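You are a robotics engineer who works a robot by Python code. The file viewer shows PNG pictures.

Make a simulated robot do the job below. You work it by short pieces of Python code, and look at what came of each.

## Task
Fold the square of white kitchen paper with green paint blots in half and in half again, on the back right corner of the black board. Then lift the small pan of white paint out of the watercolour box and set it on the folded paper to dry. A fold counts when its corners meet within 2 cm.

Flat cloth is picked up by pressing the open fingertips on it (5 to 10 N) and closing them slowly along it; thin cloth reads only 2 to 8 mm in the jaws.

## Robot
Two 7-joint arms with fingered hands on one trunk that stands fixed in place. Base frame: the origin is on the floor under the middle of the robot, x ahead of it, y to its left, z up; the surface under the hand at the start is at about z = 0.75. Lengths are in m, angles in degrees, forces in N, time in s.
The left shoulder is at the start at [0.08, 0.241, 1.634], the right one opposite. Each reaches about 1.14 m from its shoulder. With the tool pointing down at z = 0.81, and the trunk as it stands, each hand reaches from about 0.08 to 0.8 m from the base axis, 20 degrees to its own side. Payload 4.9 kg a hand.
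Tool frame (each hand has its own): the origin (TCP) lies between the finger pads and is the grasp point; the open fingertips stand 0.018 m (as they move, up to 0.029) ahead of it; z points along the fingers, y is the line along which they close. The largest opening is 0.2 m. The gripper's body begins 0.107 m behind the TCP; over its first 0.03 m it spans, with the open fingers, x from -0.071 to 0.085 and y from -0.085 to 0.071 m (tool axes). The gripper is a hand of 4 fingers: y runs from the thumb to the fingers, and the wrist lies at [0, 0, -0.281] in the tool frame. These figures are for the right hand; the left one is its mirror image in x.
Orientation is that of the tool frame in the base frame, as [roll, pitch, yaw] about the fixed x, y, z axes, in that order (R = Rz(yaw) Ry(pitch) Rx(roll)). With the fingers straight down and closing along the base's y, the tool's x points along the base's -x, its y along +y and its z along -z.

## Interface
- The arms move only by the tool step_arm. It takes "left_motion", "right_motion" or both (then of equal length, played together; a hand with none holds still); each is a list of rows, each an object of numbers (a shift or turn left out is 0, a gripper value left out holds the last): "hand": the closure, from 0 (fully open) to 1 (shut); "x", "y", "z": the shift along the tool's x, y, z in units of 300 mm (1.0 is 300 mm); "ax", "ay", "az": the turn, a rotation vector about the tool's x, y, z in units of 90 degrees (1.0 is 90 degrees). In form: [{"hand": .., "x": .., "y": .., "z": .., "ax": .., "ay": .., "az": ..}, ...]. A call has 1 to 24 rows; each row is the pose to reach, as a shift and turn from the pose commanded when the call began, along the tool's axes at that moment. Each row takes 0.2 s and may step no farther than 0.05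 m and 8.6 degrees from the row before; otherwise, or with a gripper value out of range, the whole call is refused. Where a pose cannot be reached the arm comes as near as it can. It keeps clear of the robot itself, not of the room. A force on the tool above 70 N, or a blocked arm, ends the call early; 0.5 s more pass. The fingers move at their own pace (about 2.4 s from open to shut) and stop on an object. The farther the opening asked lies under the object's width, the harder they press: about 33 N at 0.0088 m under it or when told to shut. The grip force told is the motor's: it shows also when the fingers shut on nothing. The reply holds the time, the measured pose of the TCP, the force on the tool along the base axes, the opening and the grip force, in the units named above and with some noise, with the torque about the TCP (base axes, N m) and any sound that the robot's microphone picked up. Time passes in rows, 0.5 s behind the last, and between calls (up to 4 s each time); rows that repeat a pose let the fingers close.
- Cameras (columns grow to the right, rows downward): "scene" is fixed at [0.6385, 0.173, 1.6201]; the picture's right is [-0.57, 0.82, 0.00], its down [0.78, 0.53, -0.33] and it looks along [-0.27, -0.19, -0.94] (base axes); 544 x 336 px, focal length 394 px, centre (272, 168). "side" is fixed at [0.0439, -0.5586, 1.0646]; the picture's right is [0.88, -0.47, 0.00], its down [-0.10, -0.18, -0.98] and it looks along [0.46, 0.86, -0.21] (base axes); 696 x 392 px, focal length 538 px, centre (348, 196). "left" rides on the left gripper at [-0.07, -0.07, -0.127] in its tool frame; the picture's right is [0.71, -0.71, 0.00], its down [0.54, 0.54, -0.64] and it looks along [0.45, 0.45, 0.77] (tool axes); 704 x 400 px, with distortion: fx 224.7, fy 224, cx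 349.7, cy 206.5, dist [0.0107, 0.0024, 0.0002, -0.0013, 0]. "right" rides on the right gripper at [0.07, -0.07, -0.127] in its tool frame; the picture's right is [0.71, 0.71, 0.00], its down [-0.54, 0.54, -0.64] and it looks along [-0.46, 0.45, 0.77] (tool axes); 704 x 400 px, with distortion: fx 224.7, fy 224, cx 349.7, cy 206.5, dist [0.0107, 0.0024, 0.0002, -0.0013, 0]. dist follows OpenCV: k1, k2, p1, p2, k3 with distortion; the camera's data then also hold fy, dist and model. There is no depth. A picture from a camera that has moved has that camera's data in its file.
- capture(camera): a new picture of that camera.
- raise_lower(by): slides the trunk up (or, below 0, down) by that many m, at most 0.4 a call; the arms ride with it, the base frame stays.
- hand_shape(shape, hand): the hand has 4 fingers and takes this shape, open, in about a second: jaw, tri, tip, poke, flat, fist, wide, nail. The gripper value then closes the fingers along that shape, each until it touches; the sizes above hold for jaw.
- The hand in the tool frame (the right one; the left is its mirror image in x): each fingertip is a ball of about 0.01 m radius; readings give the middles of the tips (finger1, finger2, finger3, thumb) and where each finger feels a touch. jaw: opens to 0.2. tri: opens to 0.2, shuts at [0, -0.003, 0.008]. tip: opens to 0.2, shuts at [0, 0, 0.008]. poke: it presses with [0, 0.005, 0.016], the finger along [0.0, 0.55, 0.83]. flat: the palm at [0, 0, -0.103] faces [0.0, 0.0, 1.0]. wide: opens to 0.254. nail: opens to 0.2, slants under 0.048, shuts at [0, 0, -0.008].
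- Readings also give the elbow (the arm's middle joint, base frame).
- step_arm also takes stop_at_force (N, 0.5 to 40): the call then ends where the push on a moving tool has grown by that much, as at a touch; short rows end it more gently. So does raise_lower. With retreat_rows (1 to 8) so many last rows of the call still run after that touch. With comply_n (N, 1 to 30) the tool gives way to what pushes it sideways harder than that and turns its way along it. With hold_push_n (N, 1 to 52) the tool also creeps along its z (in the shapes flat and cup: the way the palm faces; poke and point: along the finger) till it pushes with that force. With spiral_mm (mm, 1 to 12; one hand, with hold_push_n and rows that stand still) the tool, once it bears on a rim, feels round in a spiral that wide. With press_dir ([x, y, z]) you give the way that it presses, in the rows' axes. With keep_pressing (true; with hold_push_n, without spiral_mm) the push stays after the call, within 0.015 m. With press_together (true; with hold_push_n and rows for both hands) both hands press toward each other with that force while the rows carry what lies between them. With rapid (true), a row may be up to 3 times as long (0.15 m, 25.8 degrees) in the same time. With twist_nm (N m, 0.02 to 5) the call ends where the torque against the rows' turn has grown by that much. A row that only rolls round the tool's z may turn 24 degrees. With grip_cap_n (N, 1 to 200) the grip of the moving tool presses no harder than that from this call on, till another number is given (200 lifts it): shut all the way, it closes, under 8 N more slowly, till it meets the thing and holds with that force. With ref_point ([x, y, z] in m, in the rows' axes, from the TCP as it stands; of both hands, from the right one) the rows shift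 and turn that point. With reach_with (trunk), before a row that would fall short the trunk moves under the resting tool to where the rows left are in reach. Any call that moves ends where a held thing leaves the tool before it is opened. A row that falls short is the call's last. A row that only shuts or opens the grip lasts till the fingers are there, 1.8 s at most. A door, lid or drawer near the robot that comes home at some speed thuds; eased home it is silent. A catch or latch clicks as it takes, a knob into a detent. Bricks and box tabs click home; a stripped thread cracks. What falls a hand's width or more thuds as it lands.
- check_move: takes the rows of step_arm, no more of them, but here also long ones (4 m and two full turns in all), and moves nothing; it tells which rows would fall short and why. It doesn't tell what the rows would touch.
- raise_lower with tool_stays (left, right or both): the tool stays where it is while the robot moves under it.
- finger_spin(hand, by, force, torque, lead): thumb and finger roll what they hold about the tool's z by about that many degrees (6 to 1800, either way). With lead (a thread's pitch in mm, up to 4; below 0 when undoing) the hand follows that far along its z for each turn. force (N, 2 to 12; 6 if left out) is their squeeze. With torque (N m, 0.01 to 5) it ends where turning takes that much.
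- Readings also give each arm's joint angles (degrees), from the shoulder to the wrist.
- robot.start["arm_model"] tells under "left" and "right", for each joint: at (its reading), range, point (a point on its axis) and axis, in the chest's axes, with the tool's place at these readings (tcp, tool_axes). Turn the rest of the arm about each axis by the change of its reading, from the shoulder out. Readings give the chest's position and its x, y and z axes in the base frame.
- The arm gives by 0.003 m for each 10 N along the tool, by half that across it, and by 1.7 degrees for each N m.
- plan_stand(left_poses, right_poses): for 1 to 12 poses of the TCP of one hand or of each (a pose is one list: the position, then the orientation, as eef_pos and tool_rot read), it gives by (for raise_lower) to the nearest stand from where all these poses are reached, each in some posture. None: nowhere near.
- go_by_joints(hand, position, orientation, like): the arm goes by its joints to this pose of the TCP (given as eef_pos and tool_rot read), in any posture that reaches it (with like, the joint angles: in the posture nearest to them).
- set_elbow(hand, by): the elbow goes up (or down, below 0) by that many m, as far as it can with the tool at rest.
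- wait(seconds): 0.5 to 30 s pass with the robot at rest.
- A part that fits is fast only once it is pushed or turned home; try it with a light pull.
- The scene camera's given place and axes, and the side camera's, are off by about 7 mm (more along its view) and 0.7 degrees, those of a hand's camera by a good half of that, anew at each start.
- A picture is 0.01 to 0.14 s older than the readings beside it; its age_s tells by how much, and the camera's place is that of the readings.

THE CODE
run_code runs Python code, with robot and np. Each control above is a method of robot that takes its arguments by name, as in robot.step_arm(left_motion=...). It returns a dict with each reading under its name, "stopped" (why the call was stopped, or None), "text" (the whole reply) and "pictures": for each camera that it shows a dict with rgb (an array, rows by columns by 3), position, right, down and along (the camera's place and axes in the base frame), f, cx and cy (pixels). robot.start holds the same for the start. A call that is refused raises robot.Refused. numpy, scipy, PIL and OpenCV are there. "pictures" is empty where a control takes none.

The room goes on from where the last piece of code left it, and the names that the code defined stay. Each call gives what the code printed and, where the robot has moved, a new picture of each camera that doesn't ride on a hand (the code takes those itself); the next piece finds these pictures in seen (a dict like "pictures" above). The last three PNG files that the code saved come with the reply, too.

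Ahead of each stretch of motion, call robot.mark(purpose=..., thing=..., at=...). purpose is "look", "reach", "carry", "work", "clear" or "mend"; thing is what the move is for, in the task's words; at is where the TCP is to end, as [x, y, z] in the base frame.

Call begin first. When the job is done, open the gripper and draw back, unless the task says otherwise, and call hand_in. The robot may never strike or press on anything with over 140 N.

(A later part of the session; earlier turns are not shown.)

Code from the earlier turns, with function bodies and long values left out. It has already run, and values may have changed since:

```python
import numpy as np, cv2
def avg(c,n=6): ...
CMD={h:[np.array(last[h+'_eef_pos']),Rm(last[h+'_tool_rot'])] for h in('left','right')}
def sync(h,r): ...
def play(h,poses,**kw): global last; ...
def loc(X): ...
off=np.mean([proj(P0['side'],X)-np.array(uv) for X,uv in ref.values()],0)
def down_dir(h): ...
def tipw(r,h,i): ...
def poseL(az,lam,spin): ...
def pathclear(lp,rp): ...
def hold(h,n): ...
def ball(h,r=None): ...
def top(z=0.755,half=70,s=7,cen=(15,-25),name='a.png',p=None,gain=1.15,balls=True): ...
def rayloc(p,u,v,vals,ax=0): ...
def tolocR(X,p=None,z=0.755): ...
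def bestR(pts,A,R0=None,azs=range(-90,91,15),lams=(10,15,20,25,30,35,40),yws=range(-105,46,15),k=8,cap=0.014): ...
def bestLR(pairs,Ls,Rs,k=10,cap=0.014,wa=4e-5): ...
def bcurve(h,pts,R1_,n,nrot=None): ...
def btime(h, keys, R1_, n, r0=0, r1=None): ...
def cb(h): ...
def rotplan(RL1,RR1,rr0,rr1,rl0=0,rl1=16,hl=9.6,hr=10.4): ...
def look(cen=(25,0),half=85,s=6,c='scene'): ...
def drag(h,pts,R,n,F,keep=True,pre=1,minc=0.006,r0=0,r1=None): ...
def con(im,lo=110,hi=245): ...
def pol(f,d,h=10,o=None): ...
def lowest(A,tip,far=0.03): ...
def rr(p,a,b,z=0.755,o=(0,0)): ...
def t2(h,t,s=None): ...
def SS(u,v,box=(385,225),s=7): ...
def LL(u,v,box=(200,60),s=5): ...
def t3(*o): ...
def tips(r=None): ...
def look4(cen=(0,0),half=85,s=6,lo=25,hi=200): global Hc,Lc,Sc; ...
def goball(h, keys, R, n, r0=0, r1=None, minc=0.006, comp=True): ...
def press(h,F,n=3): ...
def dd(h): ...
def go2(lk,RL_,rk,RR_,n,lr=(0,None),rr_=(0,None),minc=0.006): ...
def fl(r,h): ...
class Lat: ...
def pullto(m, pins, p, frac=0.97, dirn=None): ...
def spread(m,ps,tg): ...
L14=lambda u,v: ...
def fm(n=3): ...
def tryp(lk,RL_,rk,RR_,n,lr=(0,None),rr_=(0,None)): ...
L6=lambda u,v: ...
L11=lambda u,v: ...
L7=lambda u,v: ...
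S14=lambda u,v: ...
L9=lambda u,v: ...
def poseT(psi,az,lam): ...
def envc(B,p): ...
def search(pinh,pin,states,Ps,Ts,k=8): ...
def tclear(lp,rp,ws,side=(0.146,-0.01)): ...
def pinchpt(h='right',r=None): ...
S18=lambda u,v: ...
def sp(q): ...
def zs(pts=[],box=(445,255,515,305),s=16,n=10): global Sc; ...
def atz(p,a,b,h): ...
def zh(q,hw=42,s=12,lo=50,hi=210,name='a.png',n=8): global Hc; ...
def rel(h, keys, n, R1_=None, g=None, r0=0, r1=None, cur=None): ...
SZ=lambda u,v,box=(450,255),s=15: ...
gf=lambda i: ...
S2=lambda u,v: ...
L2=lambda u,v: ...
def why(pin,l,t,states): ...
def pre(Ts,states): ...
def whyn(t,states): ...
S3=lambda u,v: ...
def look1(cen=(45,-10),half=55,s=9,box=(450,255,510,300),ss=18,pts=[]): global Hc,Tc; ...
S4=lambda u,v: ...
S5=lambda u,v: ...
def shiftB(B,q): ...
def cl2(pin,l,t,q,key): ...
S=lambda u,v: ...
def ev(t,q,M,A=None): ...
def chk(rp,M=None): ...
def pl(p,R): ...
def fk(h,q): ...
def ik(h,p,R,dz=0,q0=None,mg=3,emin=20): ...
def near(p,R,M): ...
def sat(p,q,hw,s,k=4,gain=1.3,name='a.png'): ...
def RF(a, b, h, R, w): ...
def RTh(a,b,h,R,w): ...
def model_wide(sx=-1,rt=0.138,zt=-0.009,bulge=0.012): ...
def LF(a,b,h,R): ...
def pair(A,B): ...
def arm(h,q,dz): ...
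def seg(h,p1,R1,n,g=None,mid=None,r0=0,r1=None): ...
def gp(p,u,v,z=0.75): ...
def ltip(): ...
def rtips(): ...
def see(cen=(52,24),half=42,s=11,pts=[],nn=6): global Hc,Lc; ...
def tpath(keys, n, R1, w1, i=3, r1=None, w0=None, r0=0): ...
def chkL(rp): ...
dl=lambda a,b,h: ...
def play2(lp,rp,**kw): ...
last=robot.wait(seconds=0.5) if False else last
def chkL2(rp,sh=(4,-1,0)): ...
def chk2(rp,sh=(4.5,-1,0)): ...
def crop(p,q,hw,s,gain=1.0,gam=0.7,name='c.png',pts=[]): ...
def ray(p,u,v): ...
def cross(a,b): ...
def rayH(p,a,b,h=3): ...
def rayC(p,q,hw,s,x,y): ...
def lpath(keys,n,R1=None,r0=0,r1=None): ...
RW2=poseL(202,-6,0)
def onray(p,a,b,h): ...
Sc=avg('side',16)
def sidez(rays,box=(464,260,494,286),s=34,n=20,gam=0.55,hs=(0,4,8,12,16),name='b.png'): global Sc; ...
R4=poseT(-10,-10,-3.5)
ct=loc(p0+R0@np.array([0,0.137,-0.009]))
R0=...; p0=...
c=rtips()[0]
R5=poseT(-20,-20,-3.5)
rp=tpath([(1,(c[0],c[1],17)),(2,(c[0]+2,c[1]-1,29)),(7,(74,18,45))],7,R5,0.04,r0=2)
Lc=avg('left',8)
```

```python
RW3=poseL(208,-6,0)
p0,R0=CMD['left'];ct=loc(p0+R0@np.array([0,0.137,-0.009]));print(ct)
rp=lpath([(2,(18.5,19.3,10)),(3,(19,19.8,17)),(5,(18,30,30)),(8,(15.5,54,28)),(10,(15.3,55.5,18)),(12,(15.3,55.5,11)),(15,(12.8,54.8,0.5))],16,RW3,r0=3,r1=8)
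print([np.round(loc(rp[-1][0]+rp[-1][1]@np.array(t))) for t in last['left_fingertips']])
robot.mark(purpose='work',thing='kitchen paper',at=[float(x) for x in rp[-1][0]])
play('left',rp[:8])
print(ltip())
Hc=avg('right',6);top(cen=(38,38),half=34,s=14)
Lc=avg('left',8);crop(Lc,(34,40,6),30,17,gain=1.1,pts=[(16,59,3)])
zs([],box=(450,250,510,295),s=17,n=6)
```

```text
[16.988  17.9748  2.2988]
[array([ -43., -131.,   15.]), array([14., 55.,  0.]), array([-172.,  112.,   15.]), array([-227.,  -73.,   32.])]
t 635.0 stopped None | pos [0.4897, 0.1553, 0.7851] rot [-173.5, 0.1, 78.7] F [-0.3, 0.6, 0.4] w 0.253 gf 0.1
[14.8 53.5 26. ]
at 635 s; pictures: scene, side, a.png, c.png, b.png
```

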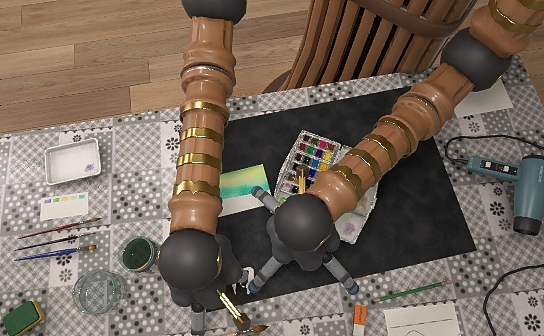

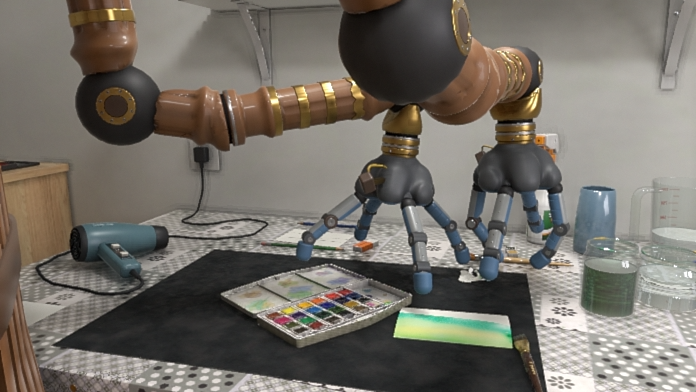

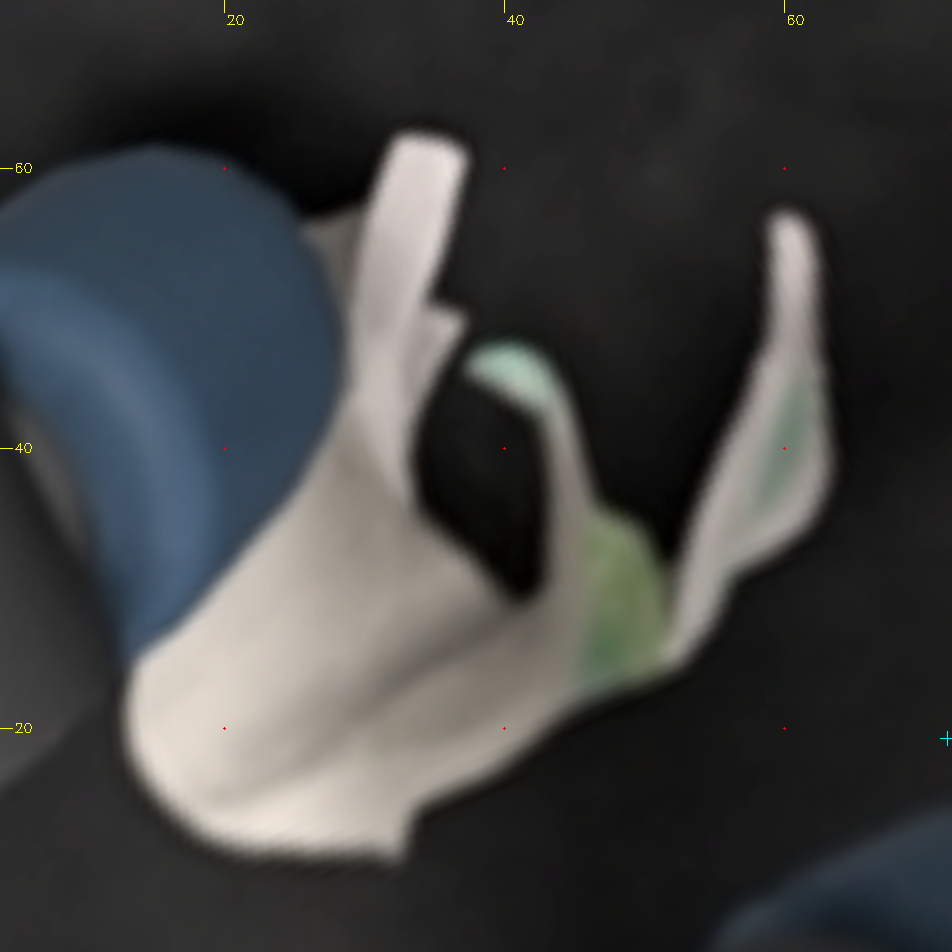

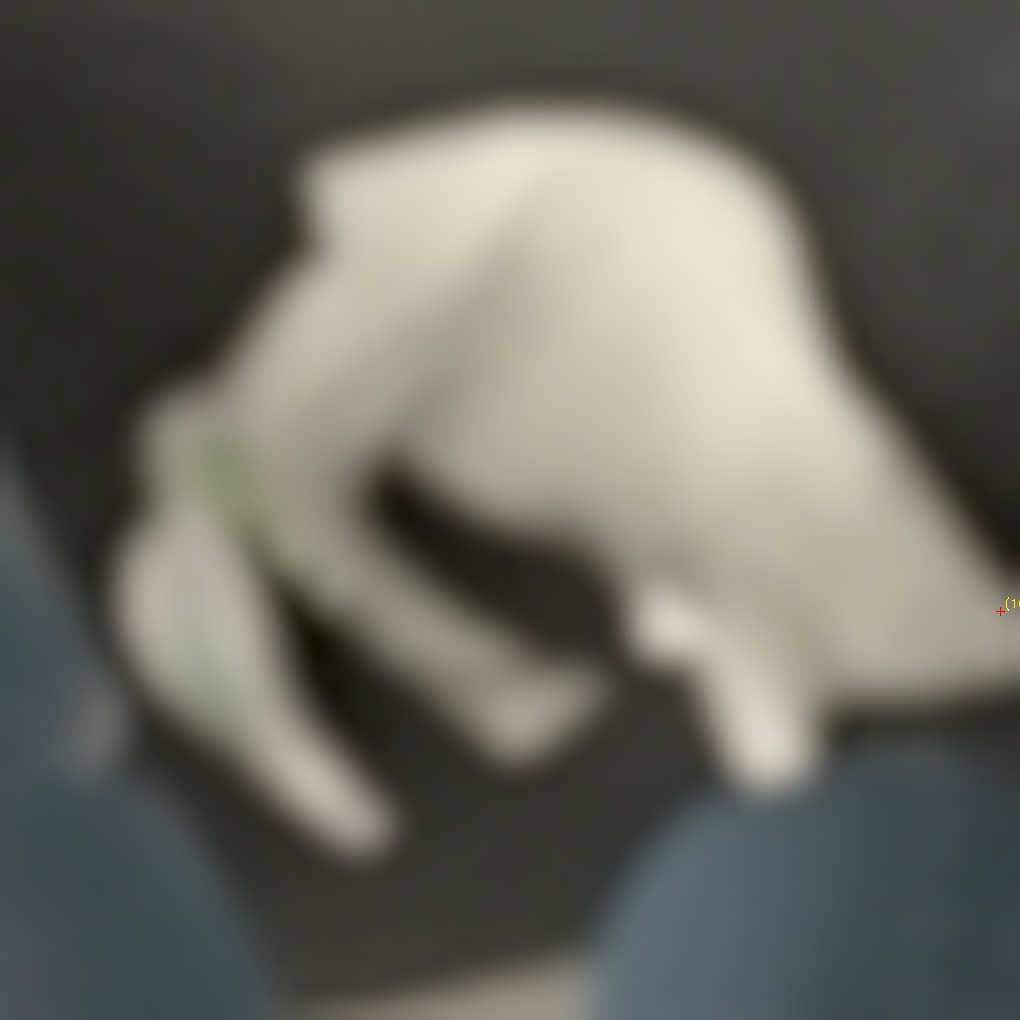

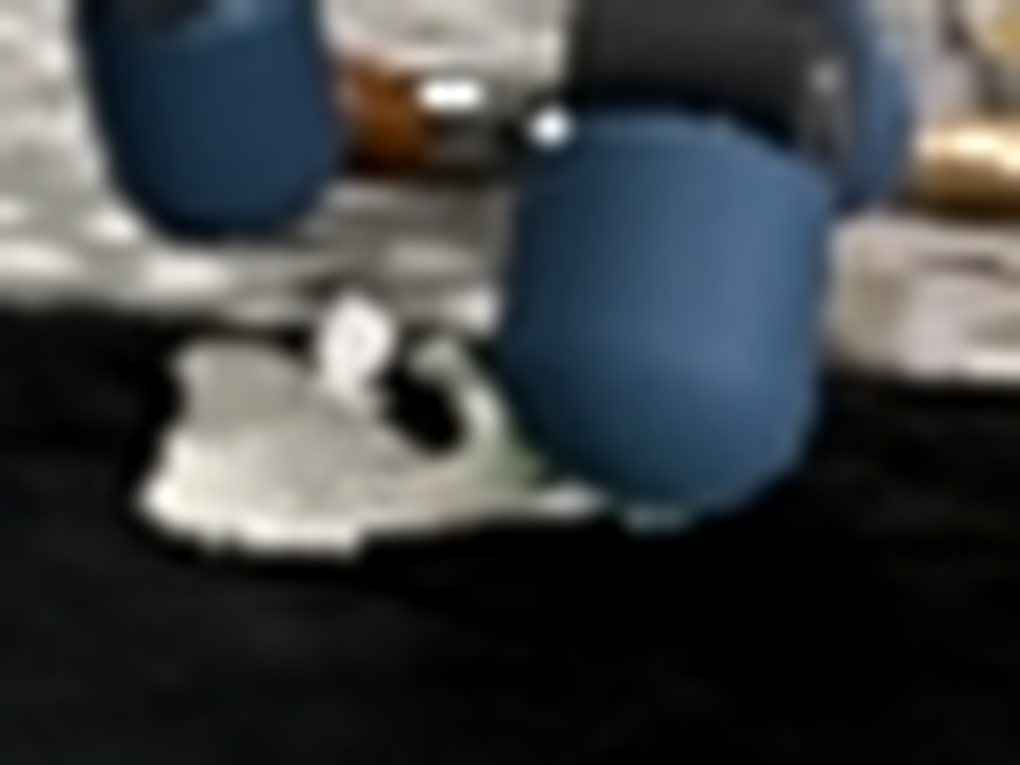

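```python
p0,R0=CMD['left'];ct=loc(p0+R0@np.array([0,0.137,-0.009]));print(ct)
rp=lpath([(2,(14.8,53.3,18)),(4,(14.6,53.2,11)),(7,(12,52.3,0.5))],8)
play('left',rp)
print(ltip(),last['left_ft_force'],[np.round(loc(tipw(last,'left',i))) for i in range(4)])
Hc=avg('right',6);top(cen=(38,42),half=34,s=14)
Lc=avg('left',8);crop(Lc,(30,50,6),30,17,gain=1.1,pts=[(16,59,3)])
R6=poseT(-40,-40,-3.5)
for t in [(39,62,25),(38,62,12),(39,62,12),(55,60,12),(40,48,12)]:
    print(t,chk2(tpath([(3,t)],3,R6,0.066)[-1:],(3,-0.3,0)))
```

```text
[15.5 54.  28. ]
t 637.0 stopped None | pos [0.4884, 0.1555, 0.7609] rot [-175.8, 0.1, 78.6] F [-2.3, 0.2, 8.5] w 0.2531 gf 0.0
[15.1 53.7  8.4] [-2.3, 0.2, 8.5] [array([ -44., -133.,   18.]), array([15., 54.,  8.]), array([-172.,  110.,   18.]), array([-228.,  -76.,   31.])]
(39, 62, 25) [(5, 60)]
(38, 62, 12) [(3, 61)]
(39, 62, 12) [(3, 60)]
(55, 60, 12) [(14, 45)]
(40, 48, 12) [(-5, 53)]
at 637 s; pictures: scene, side, a.png, c.png
```

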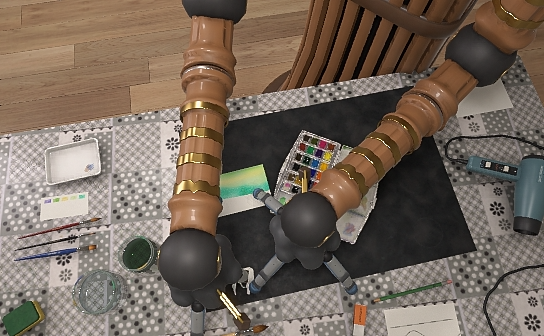

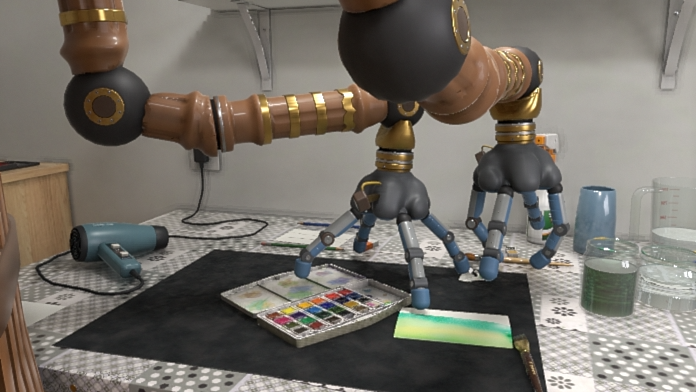

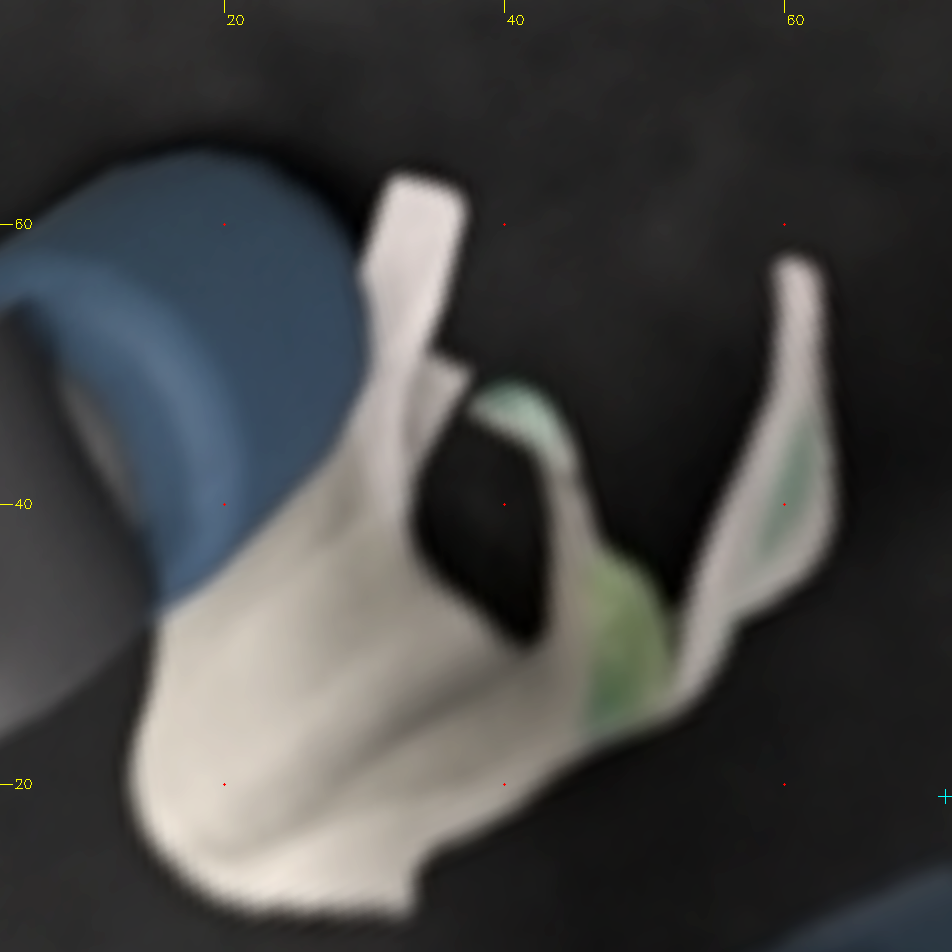

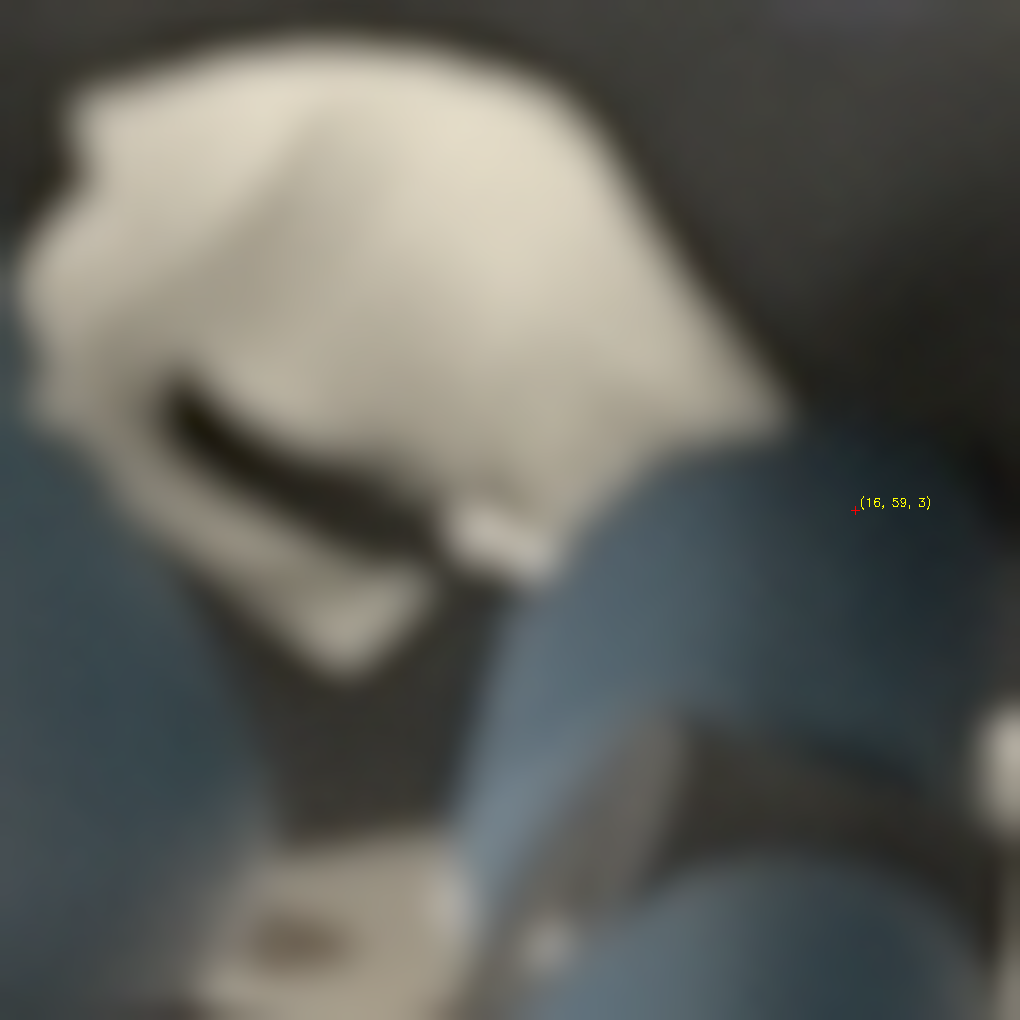

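```python
sync('right',last)
rp=tpath([(3,(52,50,42)),(6,(39.5,63,28)),(8,(38,63,19)),(10,(37.8,63,14))],10,R6,0.066,r1=5)
cl=chk2(rp,(4.3,-0.3,0));print(cl)
if min(c[0] for c in cl)>=1:
    robot.mark(purpose='work',thing='kitchen paper',at=[float(x) for x in rp[-1][0]])
    play('right',rp)
    print(rtips(),ltip(),last['left_ft_force'])
    play('right',hold('right',4),hold_push_n=7,press_dir=down_dir('right'))
    print(rtips(),ltip(),last['left_ft_force'])
    Hc=avg('right',6);top(cen=(38,42),half=34,s=14)
    Lc=avg('left',8);crop(Lc,(34,50,6),30,17,gain=1.3,pts=[(16,59,3)])
```

```text
[(23, 44), (17, 49), (14, 53), (12, 55), (8, 58), (5, 61), (4, 61), (3, 62), (2, 62), (2, 62)]
t 639.4 stopped None | pos [0.6567, 0.079, 0.7751] rot [176.2, -0.3, 10.5] F [0.5, 0.0, 0.3] w 0.0648 gf 0.0
(array([37.9, 62.3, 12.6]), array([103.7,   7.1,  18.2])) [16.9 54.1  9. ] [1.0, -0.8, 8.6]
t 640.7 stopped None | pos [0.6585, 0.0804, 0.772] rot [176.9, -0.2, 10.8] F [-2.1, -2.1, 7.3] w 0.067 gf 0.1
(array([38.8, 64.8, 11.1]), array([104.3,   9.6,  14.6])) [16.6 53.8  9. ] [1.3, -0.6, 9.7]
at 641 s; pictures: scene, side, a.png, c.png
```

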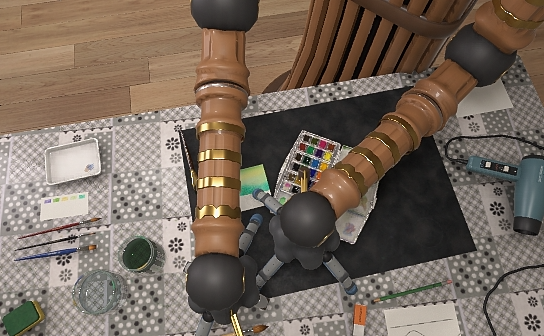

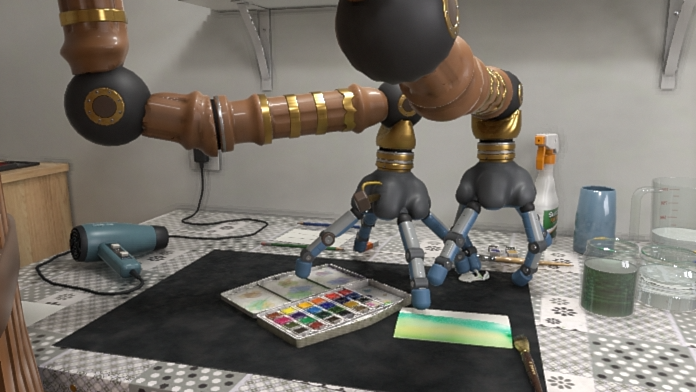

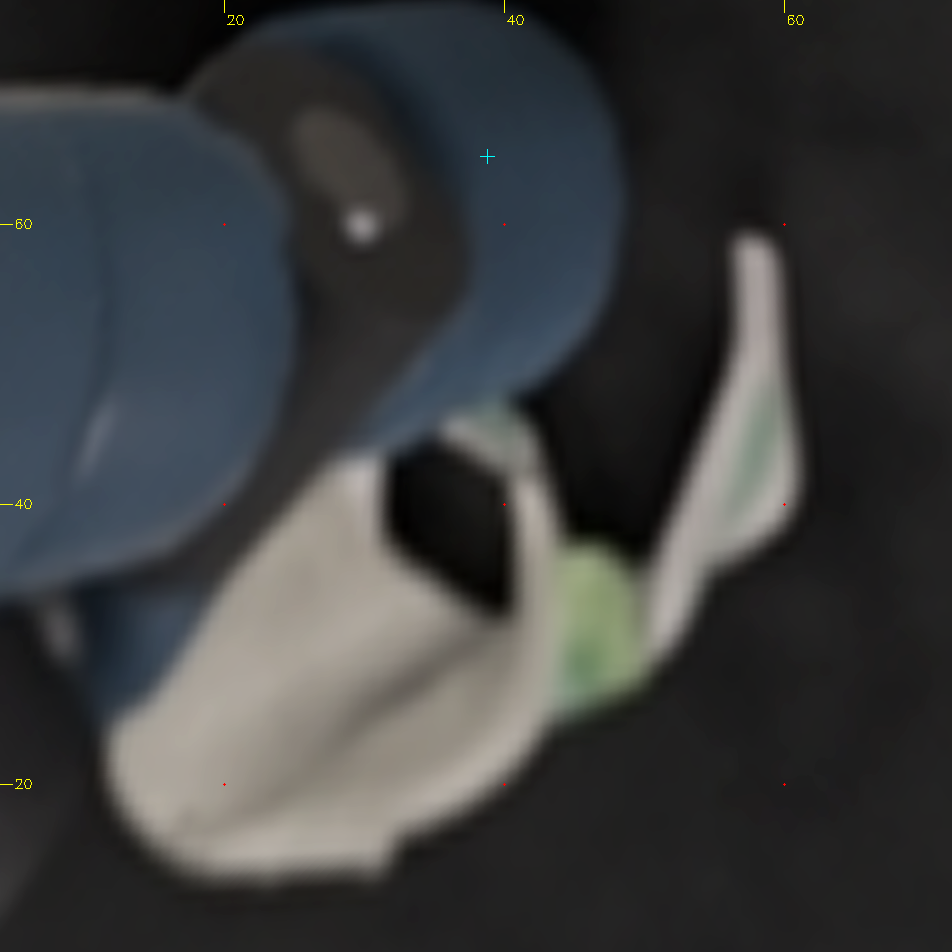

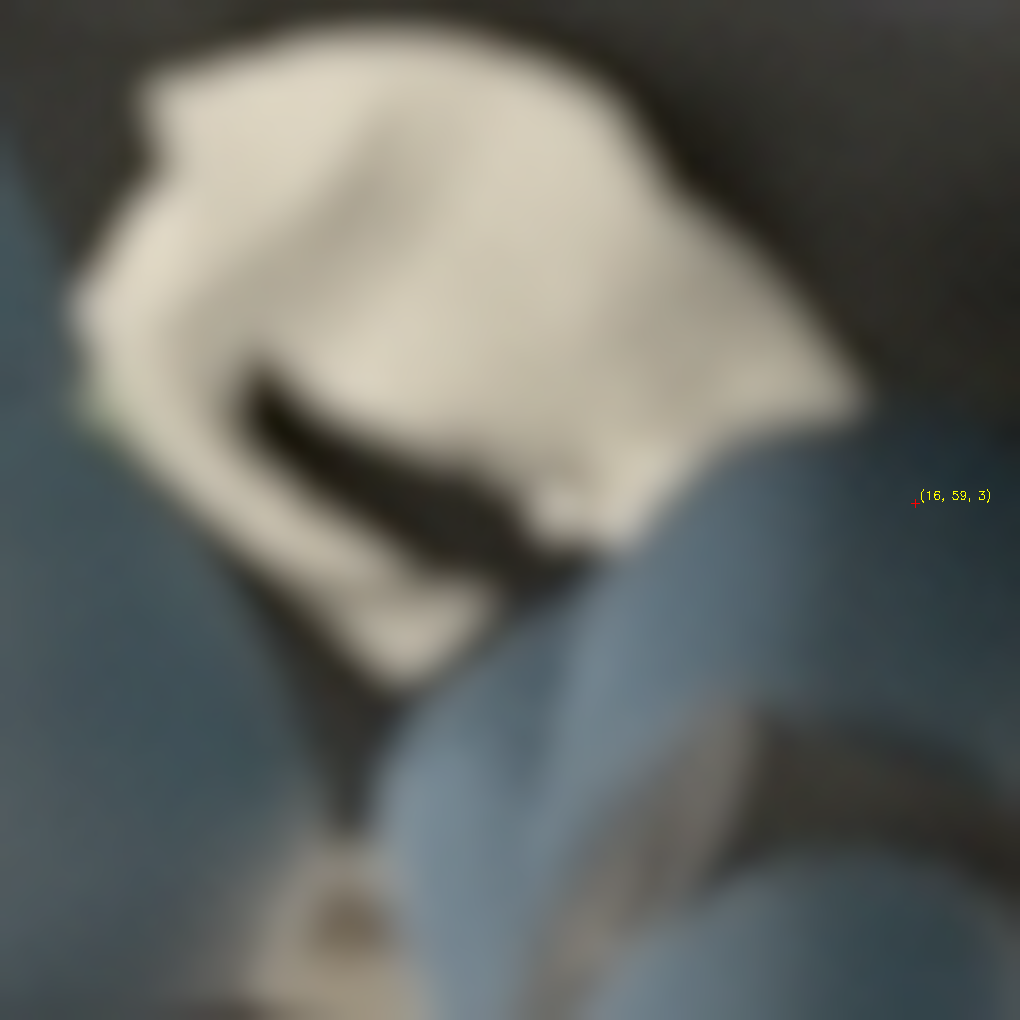

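```python
p0,R0=CMD['right']
rp=[(p0+dl(13*t,0.5*t,0),R0,None) for t in np.linspace(1/6,1,6)]+[(p0+dl(13,0.5,0),R0,None)]
play('right',rp,hold_push_n=7,press_dir=down_dir('right'))
print(rtips(),ltip(),last['left_ft_force'])
Hc=avg('right',6);top(cen=(38,42),half=34,s=14)
Lc=avg('left',8);crop(Lc,(34,50,6),30,17,gain=1.3,pts=[(16,59,3)])
```

```text
t 643.0 stopped None | pos [0.668, 0.0732, 0.7724] rot [176.8, -0.3, 10.6] F [-0.3, 1.4, 3.2] w 0.0662 gf 0.1
(array([50.7, 65.5, 10.8]), array([116.1,   9.9,  15. ])) [14.3 53.2  8.4] [-0.2, -0.4, 9.4]
at 643 s; pictures: scene, side, a.png, c.png
```

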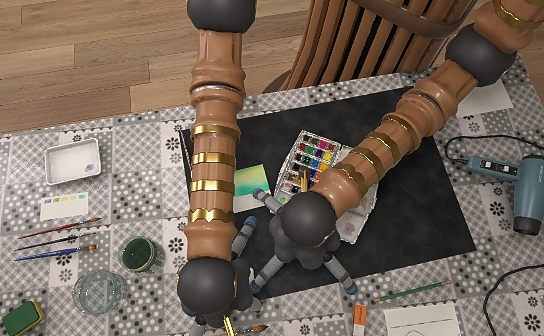

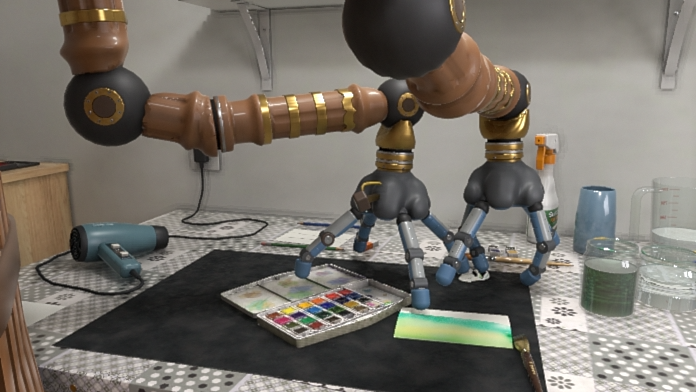

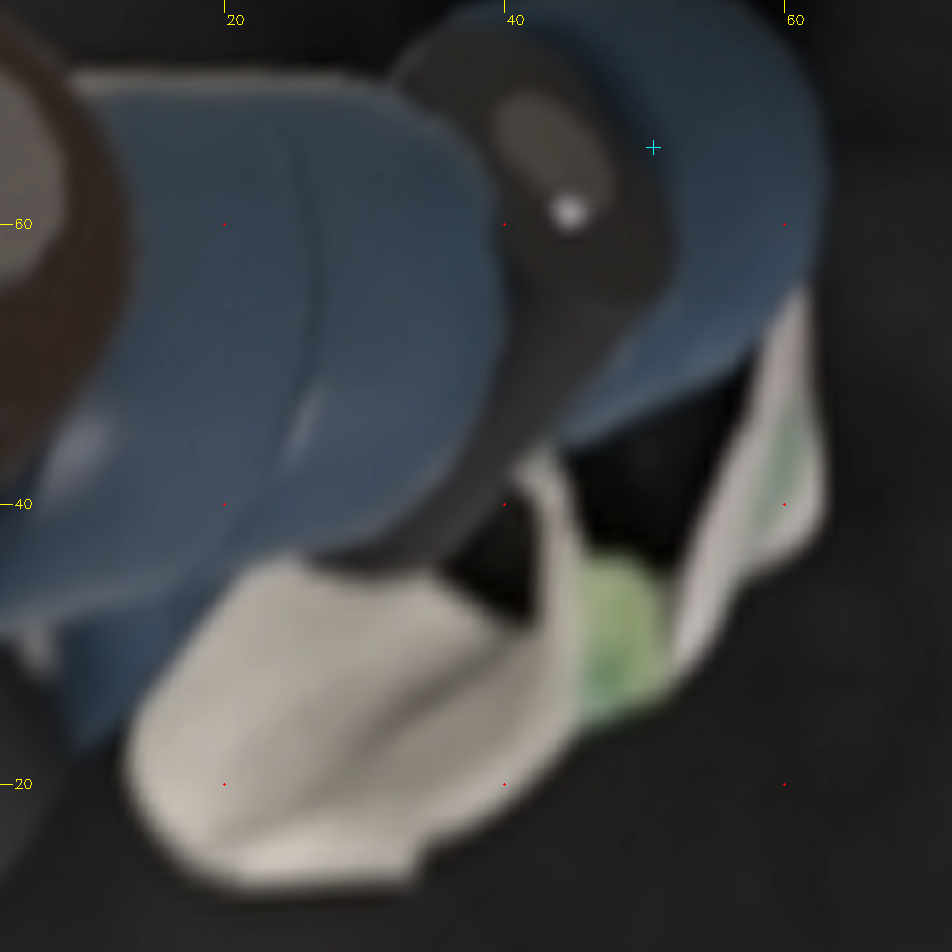

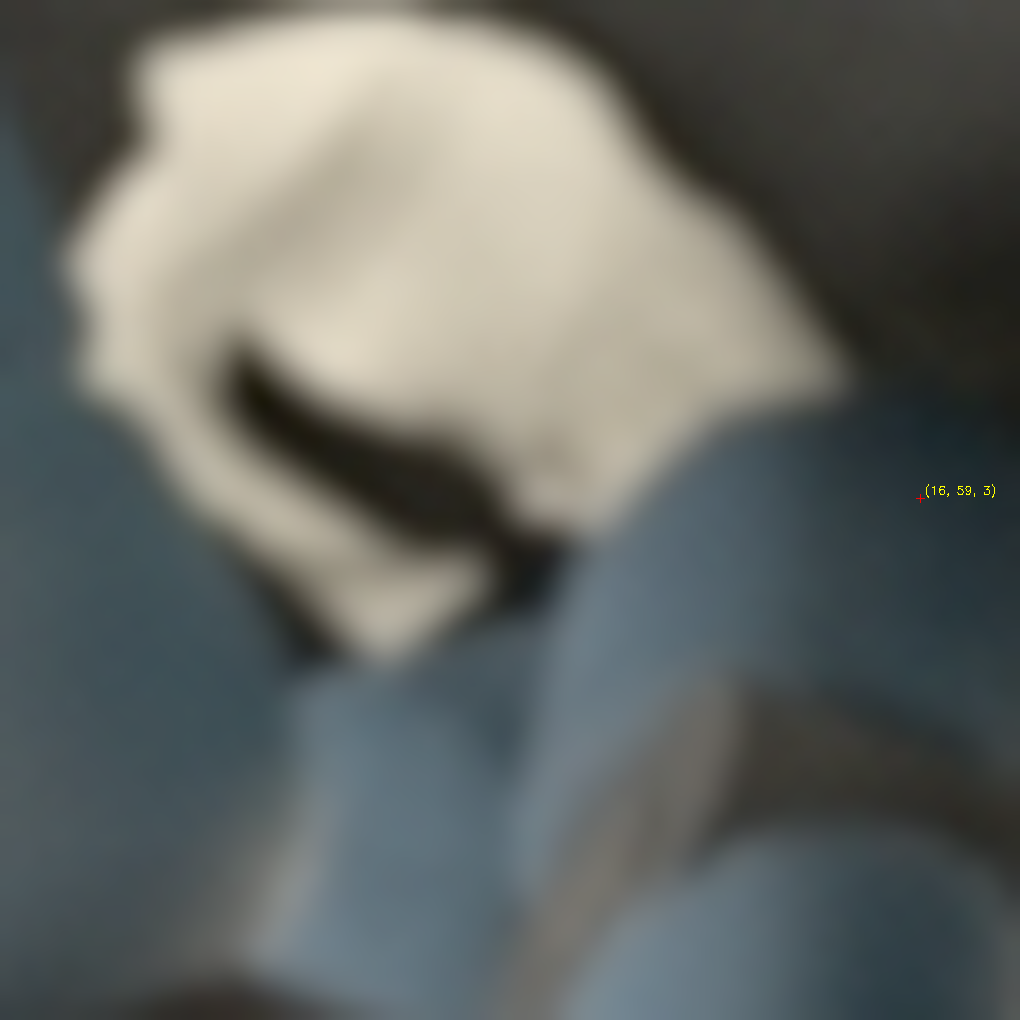

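```python
c=rtips()[0]
rp=tpath([(1,(c[0],c[1],17)),(2,(c[0]+1,c[1]-1,29)),(5,(62,38,44))],5,R6,0.066)
print(chk2(rp,(4,-0.5,0)))
play('right',rp)
print(rtips(),ltip(),last['left_ft_force'])
Hc=avg('right',6);top(cen=(38,44),half=34,s=14)
Lc=avg('left',8);crop(Lc,(34,50,6),30,17,gain=1.1,pts=[(16,59,3)])
zs([],box=(450,250,510,295),s=17,n=6)
```

```text
[(14, 52), (16, 51), (18, 48), (21, 42), (23, 33)]
t 645.0 stopped None | pos [0.6601, 0.0435, 0.8051] rot [176.4, 0.1, 10.8] F [-0.1, 0.2, 0.1] w 0.0659 gf 0.1
(array([63.3, 37.3, 43.2]), array([128.9, -18. ,  48. ])) [13.6 53.5  8.6] [-0.2, -0.8, 10.0]
at 645 s; pictures: scene, side, a.png, c.png, b.png
```

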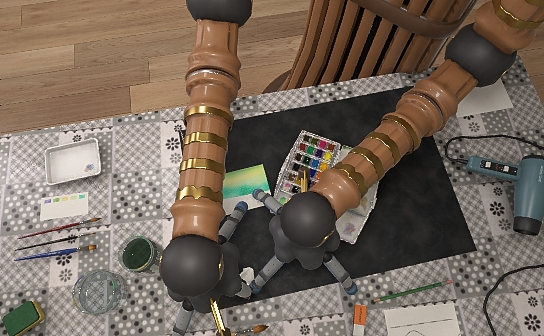

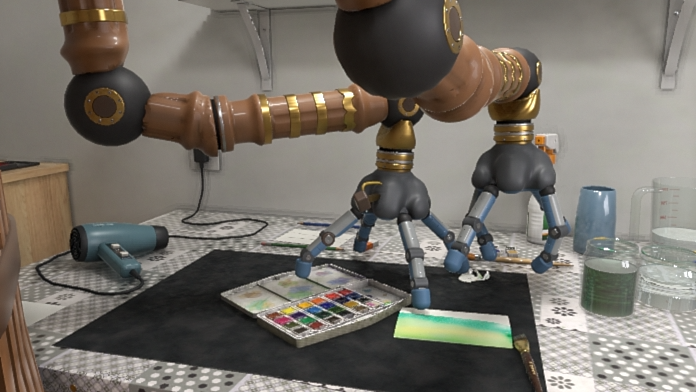

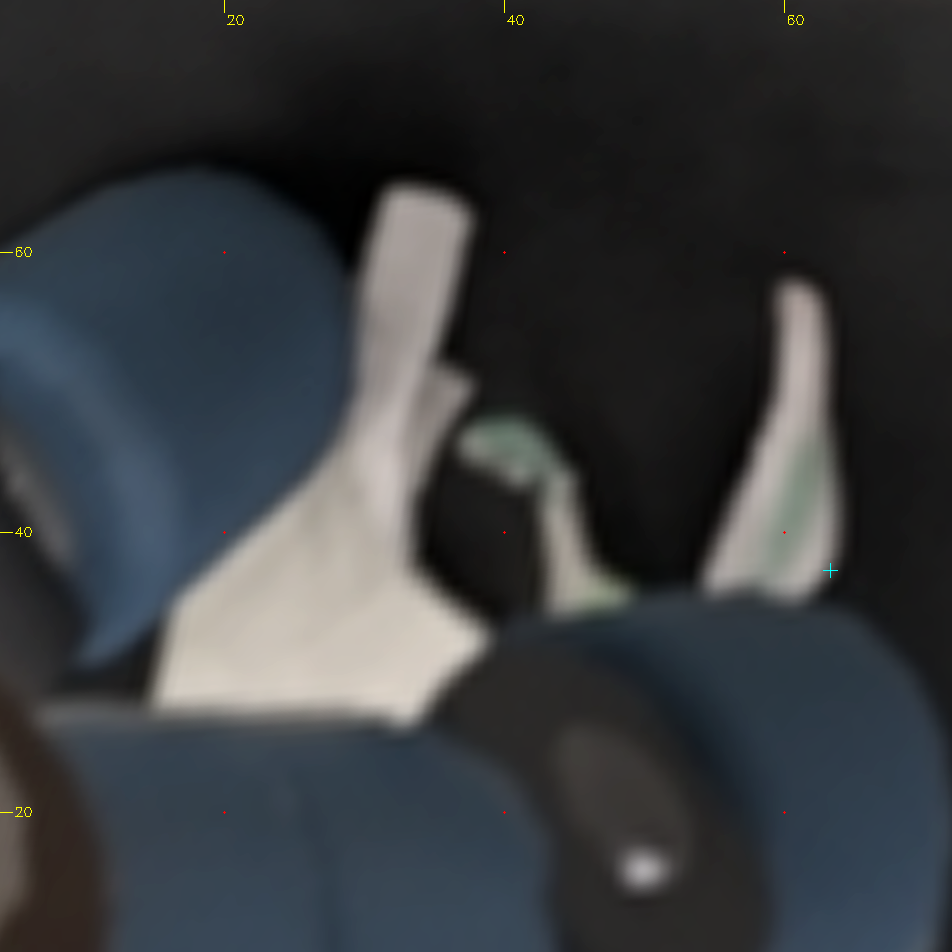

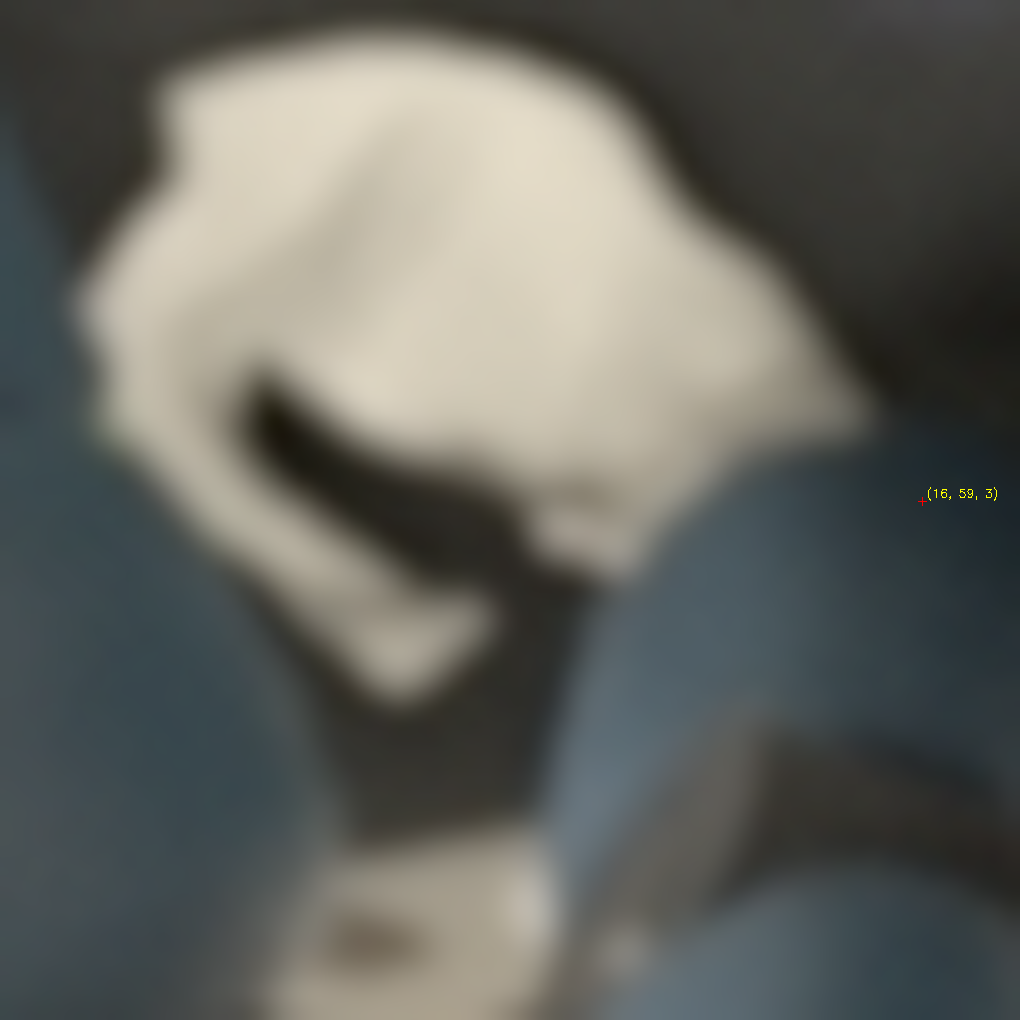

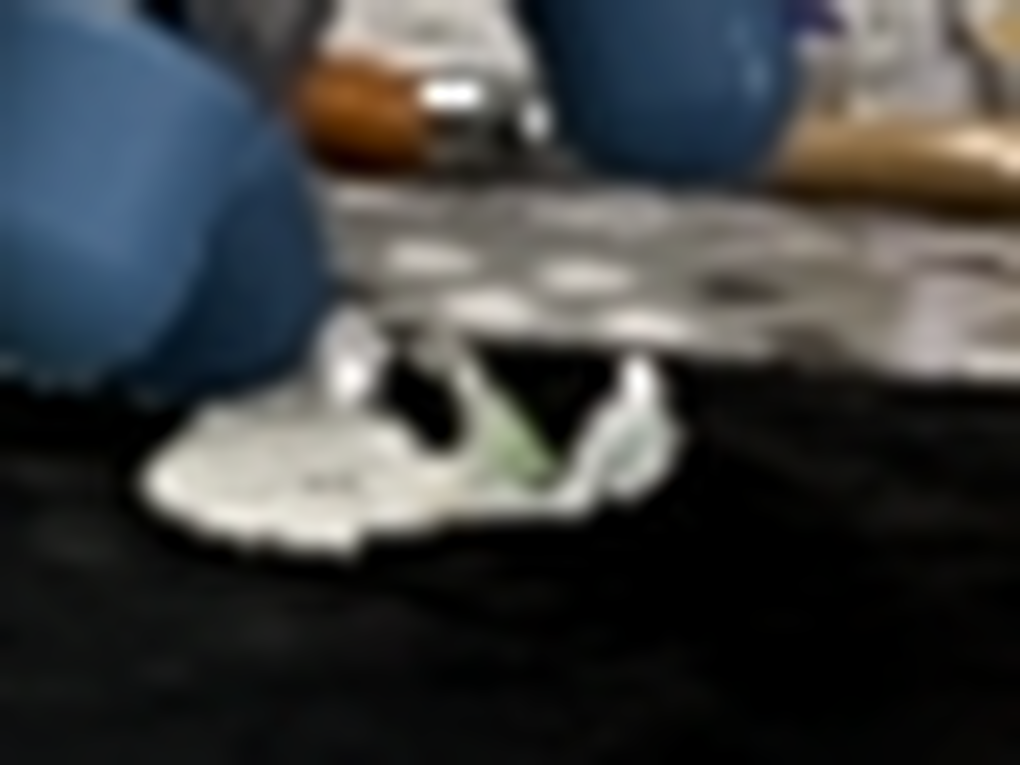

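```python
for psi in (-40,-55,-25):
    R=poseT(psi,psi,-3.5)
    print(psi,[(t,chk2(tpath([(3,t)],3,R,0.066)[-1:],(4.1,-0.3,0))[0][0]) for t in [(37,61,11),(36,61,11),(36,62,11),(37,61,20),(39,51,11),(41,50,11)]])
print(cross(rayH(Hc,35,64),ray(Sc,*(np.array([450+352/17-0.5,250+310/17-0.5])+off))))
print(np.round(loc(np.array(Hc['position']))))
```

```text
-40 [((37, 61, 11), -1), ((36, 61, 11), -1), ((36, 62, 11), -1), ((37, 61, 20), 0), ((39, 51, 11), -6), ((41, 50, 11), -5)]
-55 [((37, 61, 11), 0), ((36, 61, 11), 0), ((36, 62, 11), 0), ((37, 61, 20), 1), ((39, 51, 11), -2), ((41, 50, 11), -1)]
-25 [((37, 61, 11), -3), ((36, 61, 11), -4), ((36, 62, 11), -3), ((37, 61, 20), -3), ((39, 51, 11), -11), ((41, 50, 11), -10)]
(array([35.6, 64.6,  5. ]), array([31.4, 65.1,  6. ]))
[ 82. 113. 173.]
at 645 s; pictures: none, as the robot has not moved
```

```python
R6=poseT(-51,-51,-3.5)
rp=tpath([(3,(43,57,34)),(5,(38,61,24))],5,R6,0.066,r1=4)
print(chk2(rp,(4.1,-0.3,0)))
robot.mark(purpose='work',thing='kitchen paper',at=[float(x) for x in rp[-1][0]+dl(0,0,-13)])
play('right',rp)
print(rtips(),ltip(),last['left_ft_force'])
rp=tpath([(4,(36.6,60.8,12.5))],4,R6,0.066)
play('right',rp,stop_at_force=2.5)
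print(rtips(),ltip(),last['left_ft_force'])
Hc=avg('right',6);top(cen=(38,44),half=34,s=14)
```

```text
[(16, 45), (11, 55), (6, 63), (4, 68), (3, 70)]
t 646.5 stopped None | pos [0.6465, 0.077, 0.7853] rot [176.0, 0.1, -0.3] F [0.4, -0.4, -0.4] w 0.0659 gf 0.0
(array([37.4, 60.2, 23.2]), array([91.1, -6.6, 28.5])) [13.4 53.7  8.8] [0.6, 0.7, 9.8]
t 647.9 stopped None | pos [0.6466, 0.0773, 0.7744] rot [176.0, 0.1, -0.3] F [-0.3, -0.4, -0.3] w 0.0659 gf 0.0
(array([37.3, 60.5, 12.3]), array([91. , -6.3, 17.6])) [13.4 53.7  8.8] [1.0, 0.3, 9.1]
at 648 s; pictures: scene, side, a.png
```

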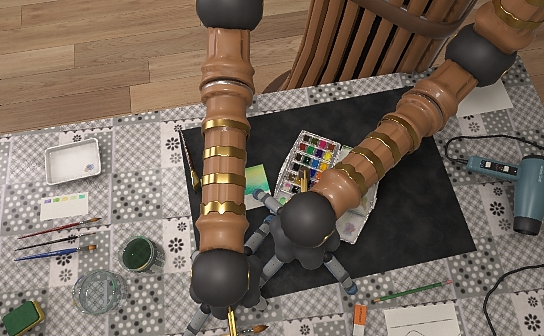

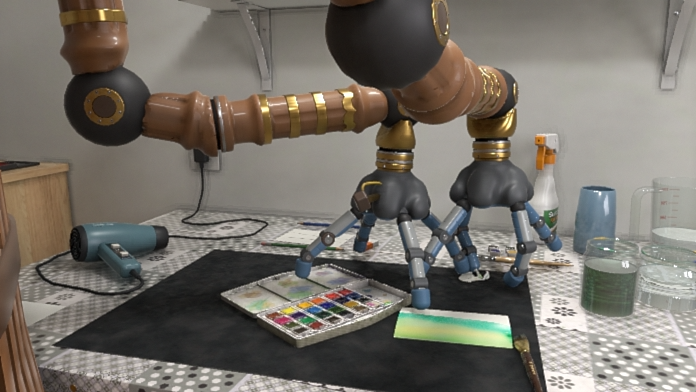

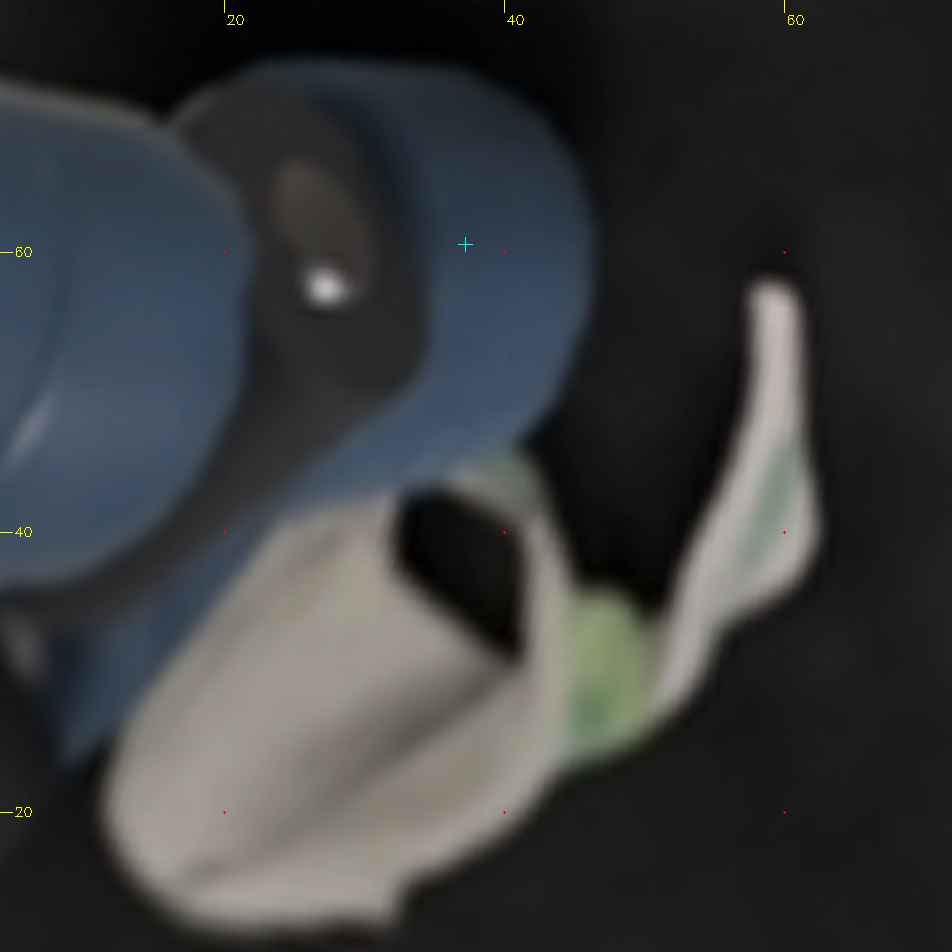

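```python
play('right',hold('right',4),hold_push_n=9,press_dir=down_dir('right'))
print(rtips(),ltip(),last['left_ft_force'])
p0,R0=CMD['right']
rp=[(p0+dl(16*t,1.5*t,0),R0,None) for t in np.linspace(1/10,1,10)]+[(p0+dl(16,1.5,0),R0,None)]
play('right',rp,hold_push_n=9,press_dir=down_dir('right'))
print(rtips(),ltip(),last['left_ft_force'])
Hc=avg('right',6);top(cen=(38,42),half=34,s=14)
Lc=avg('left',8);crop(Lc,(34,50,6),30,17,gain=1.3,pts=[(16,59,3)])
```

```text
t 648.9 stopped None | pos [0.6461, 0.0793, 0.7714] rot [176.9, 0.0, -0.2] F [-2.4, 0.9, 10.9] w 0.0662 gf 0.0
(array([37.1, 60.1, 10.5]), array([89.3, -5. , 14. ])) [14.4 53.1  8.6] [-1.4, -0.5, 9.4]
t 651.5 stopped None | pos [0.6591, 0.0709, 0.7739] rot [177.0, 0.1, 0.0] F [-1.9, 2.7, 7.1] w 0.0652 gf 0.0
(array([50.5, 63.8, 10.6]), array([104.8,  -3.1,  16.4])) [14.8 54.   7.6] [2.2, -0.6, 8.8]
at 652 s; pictures: scene, side, a.png, c.png
```

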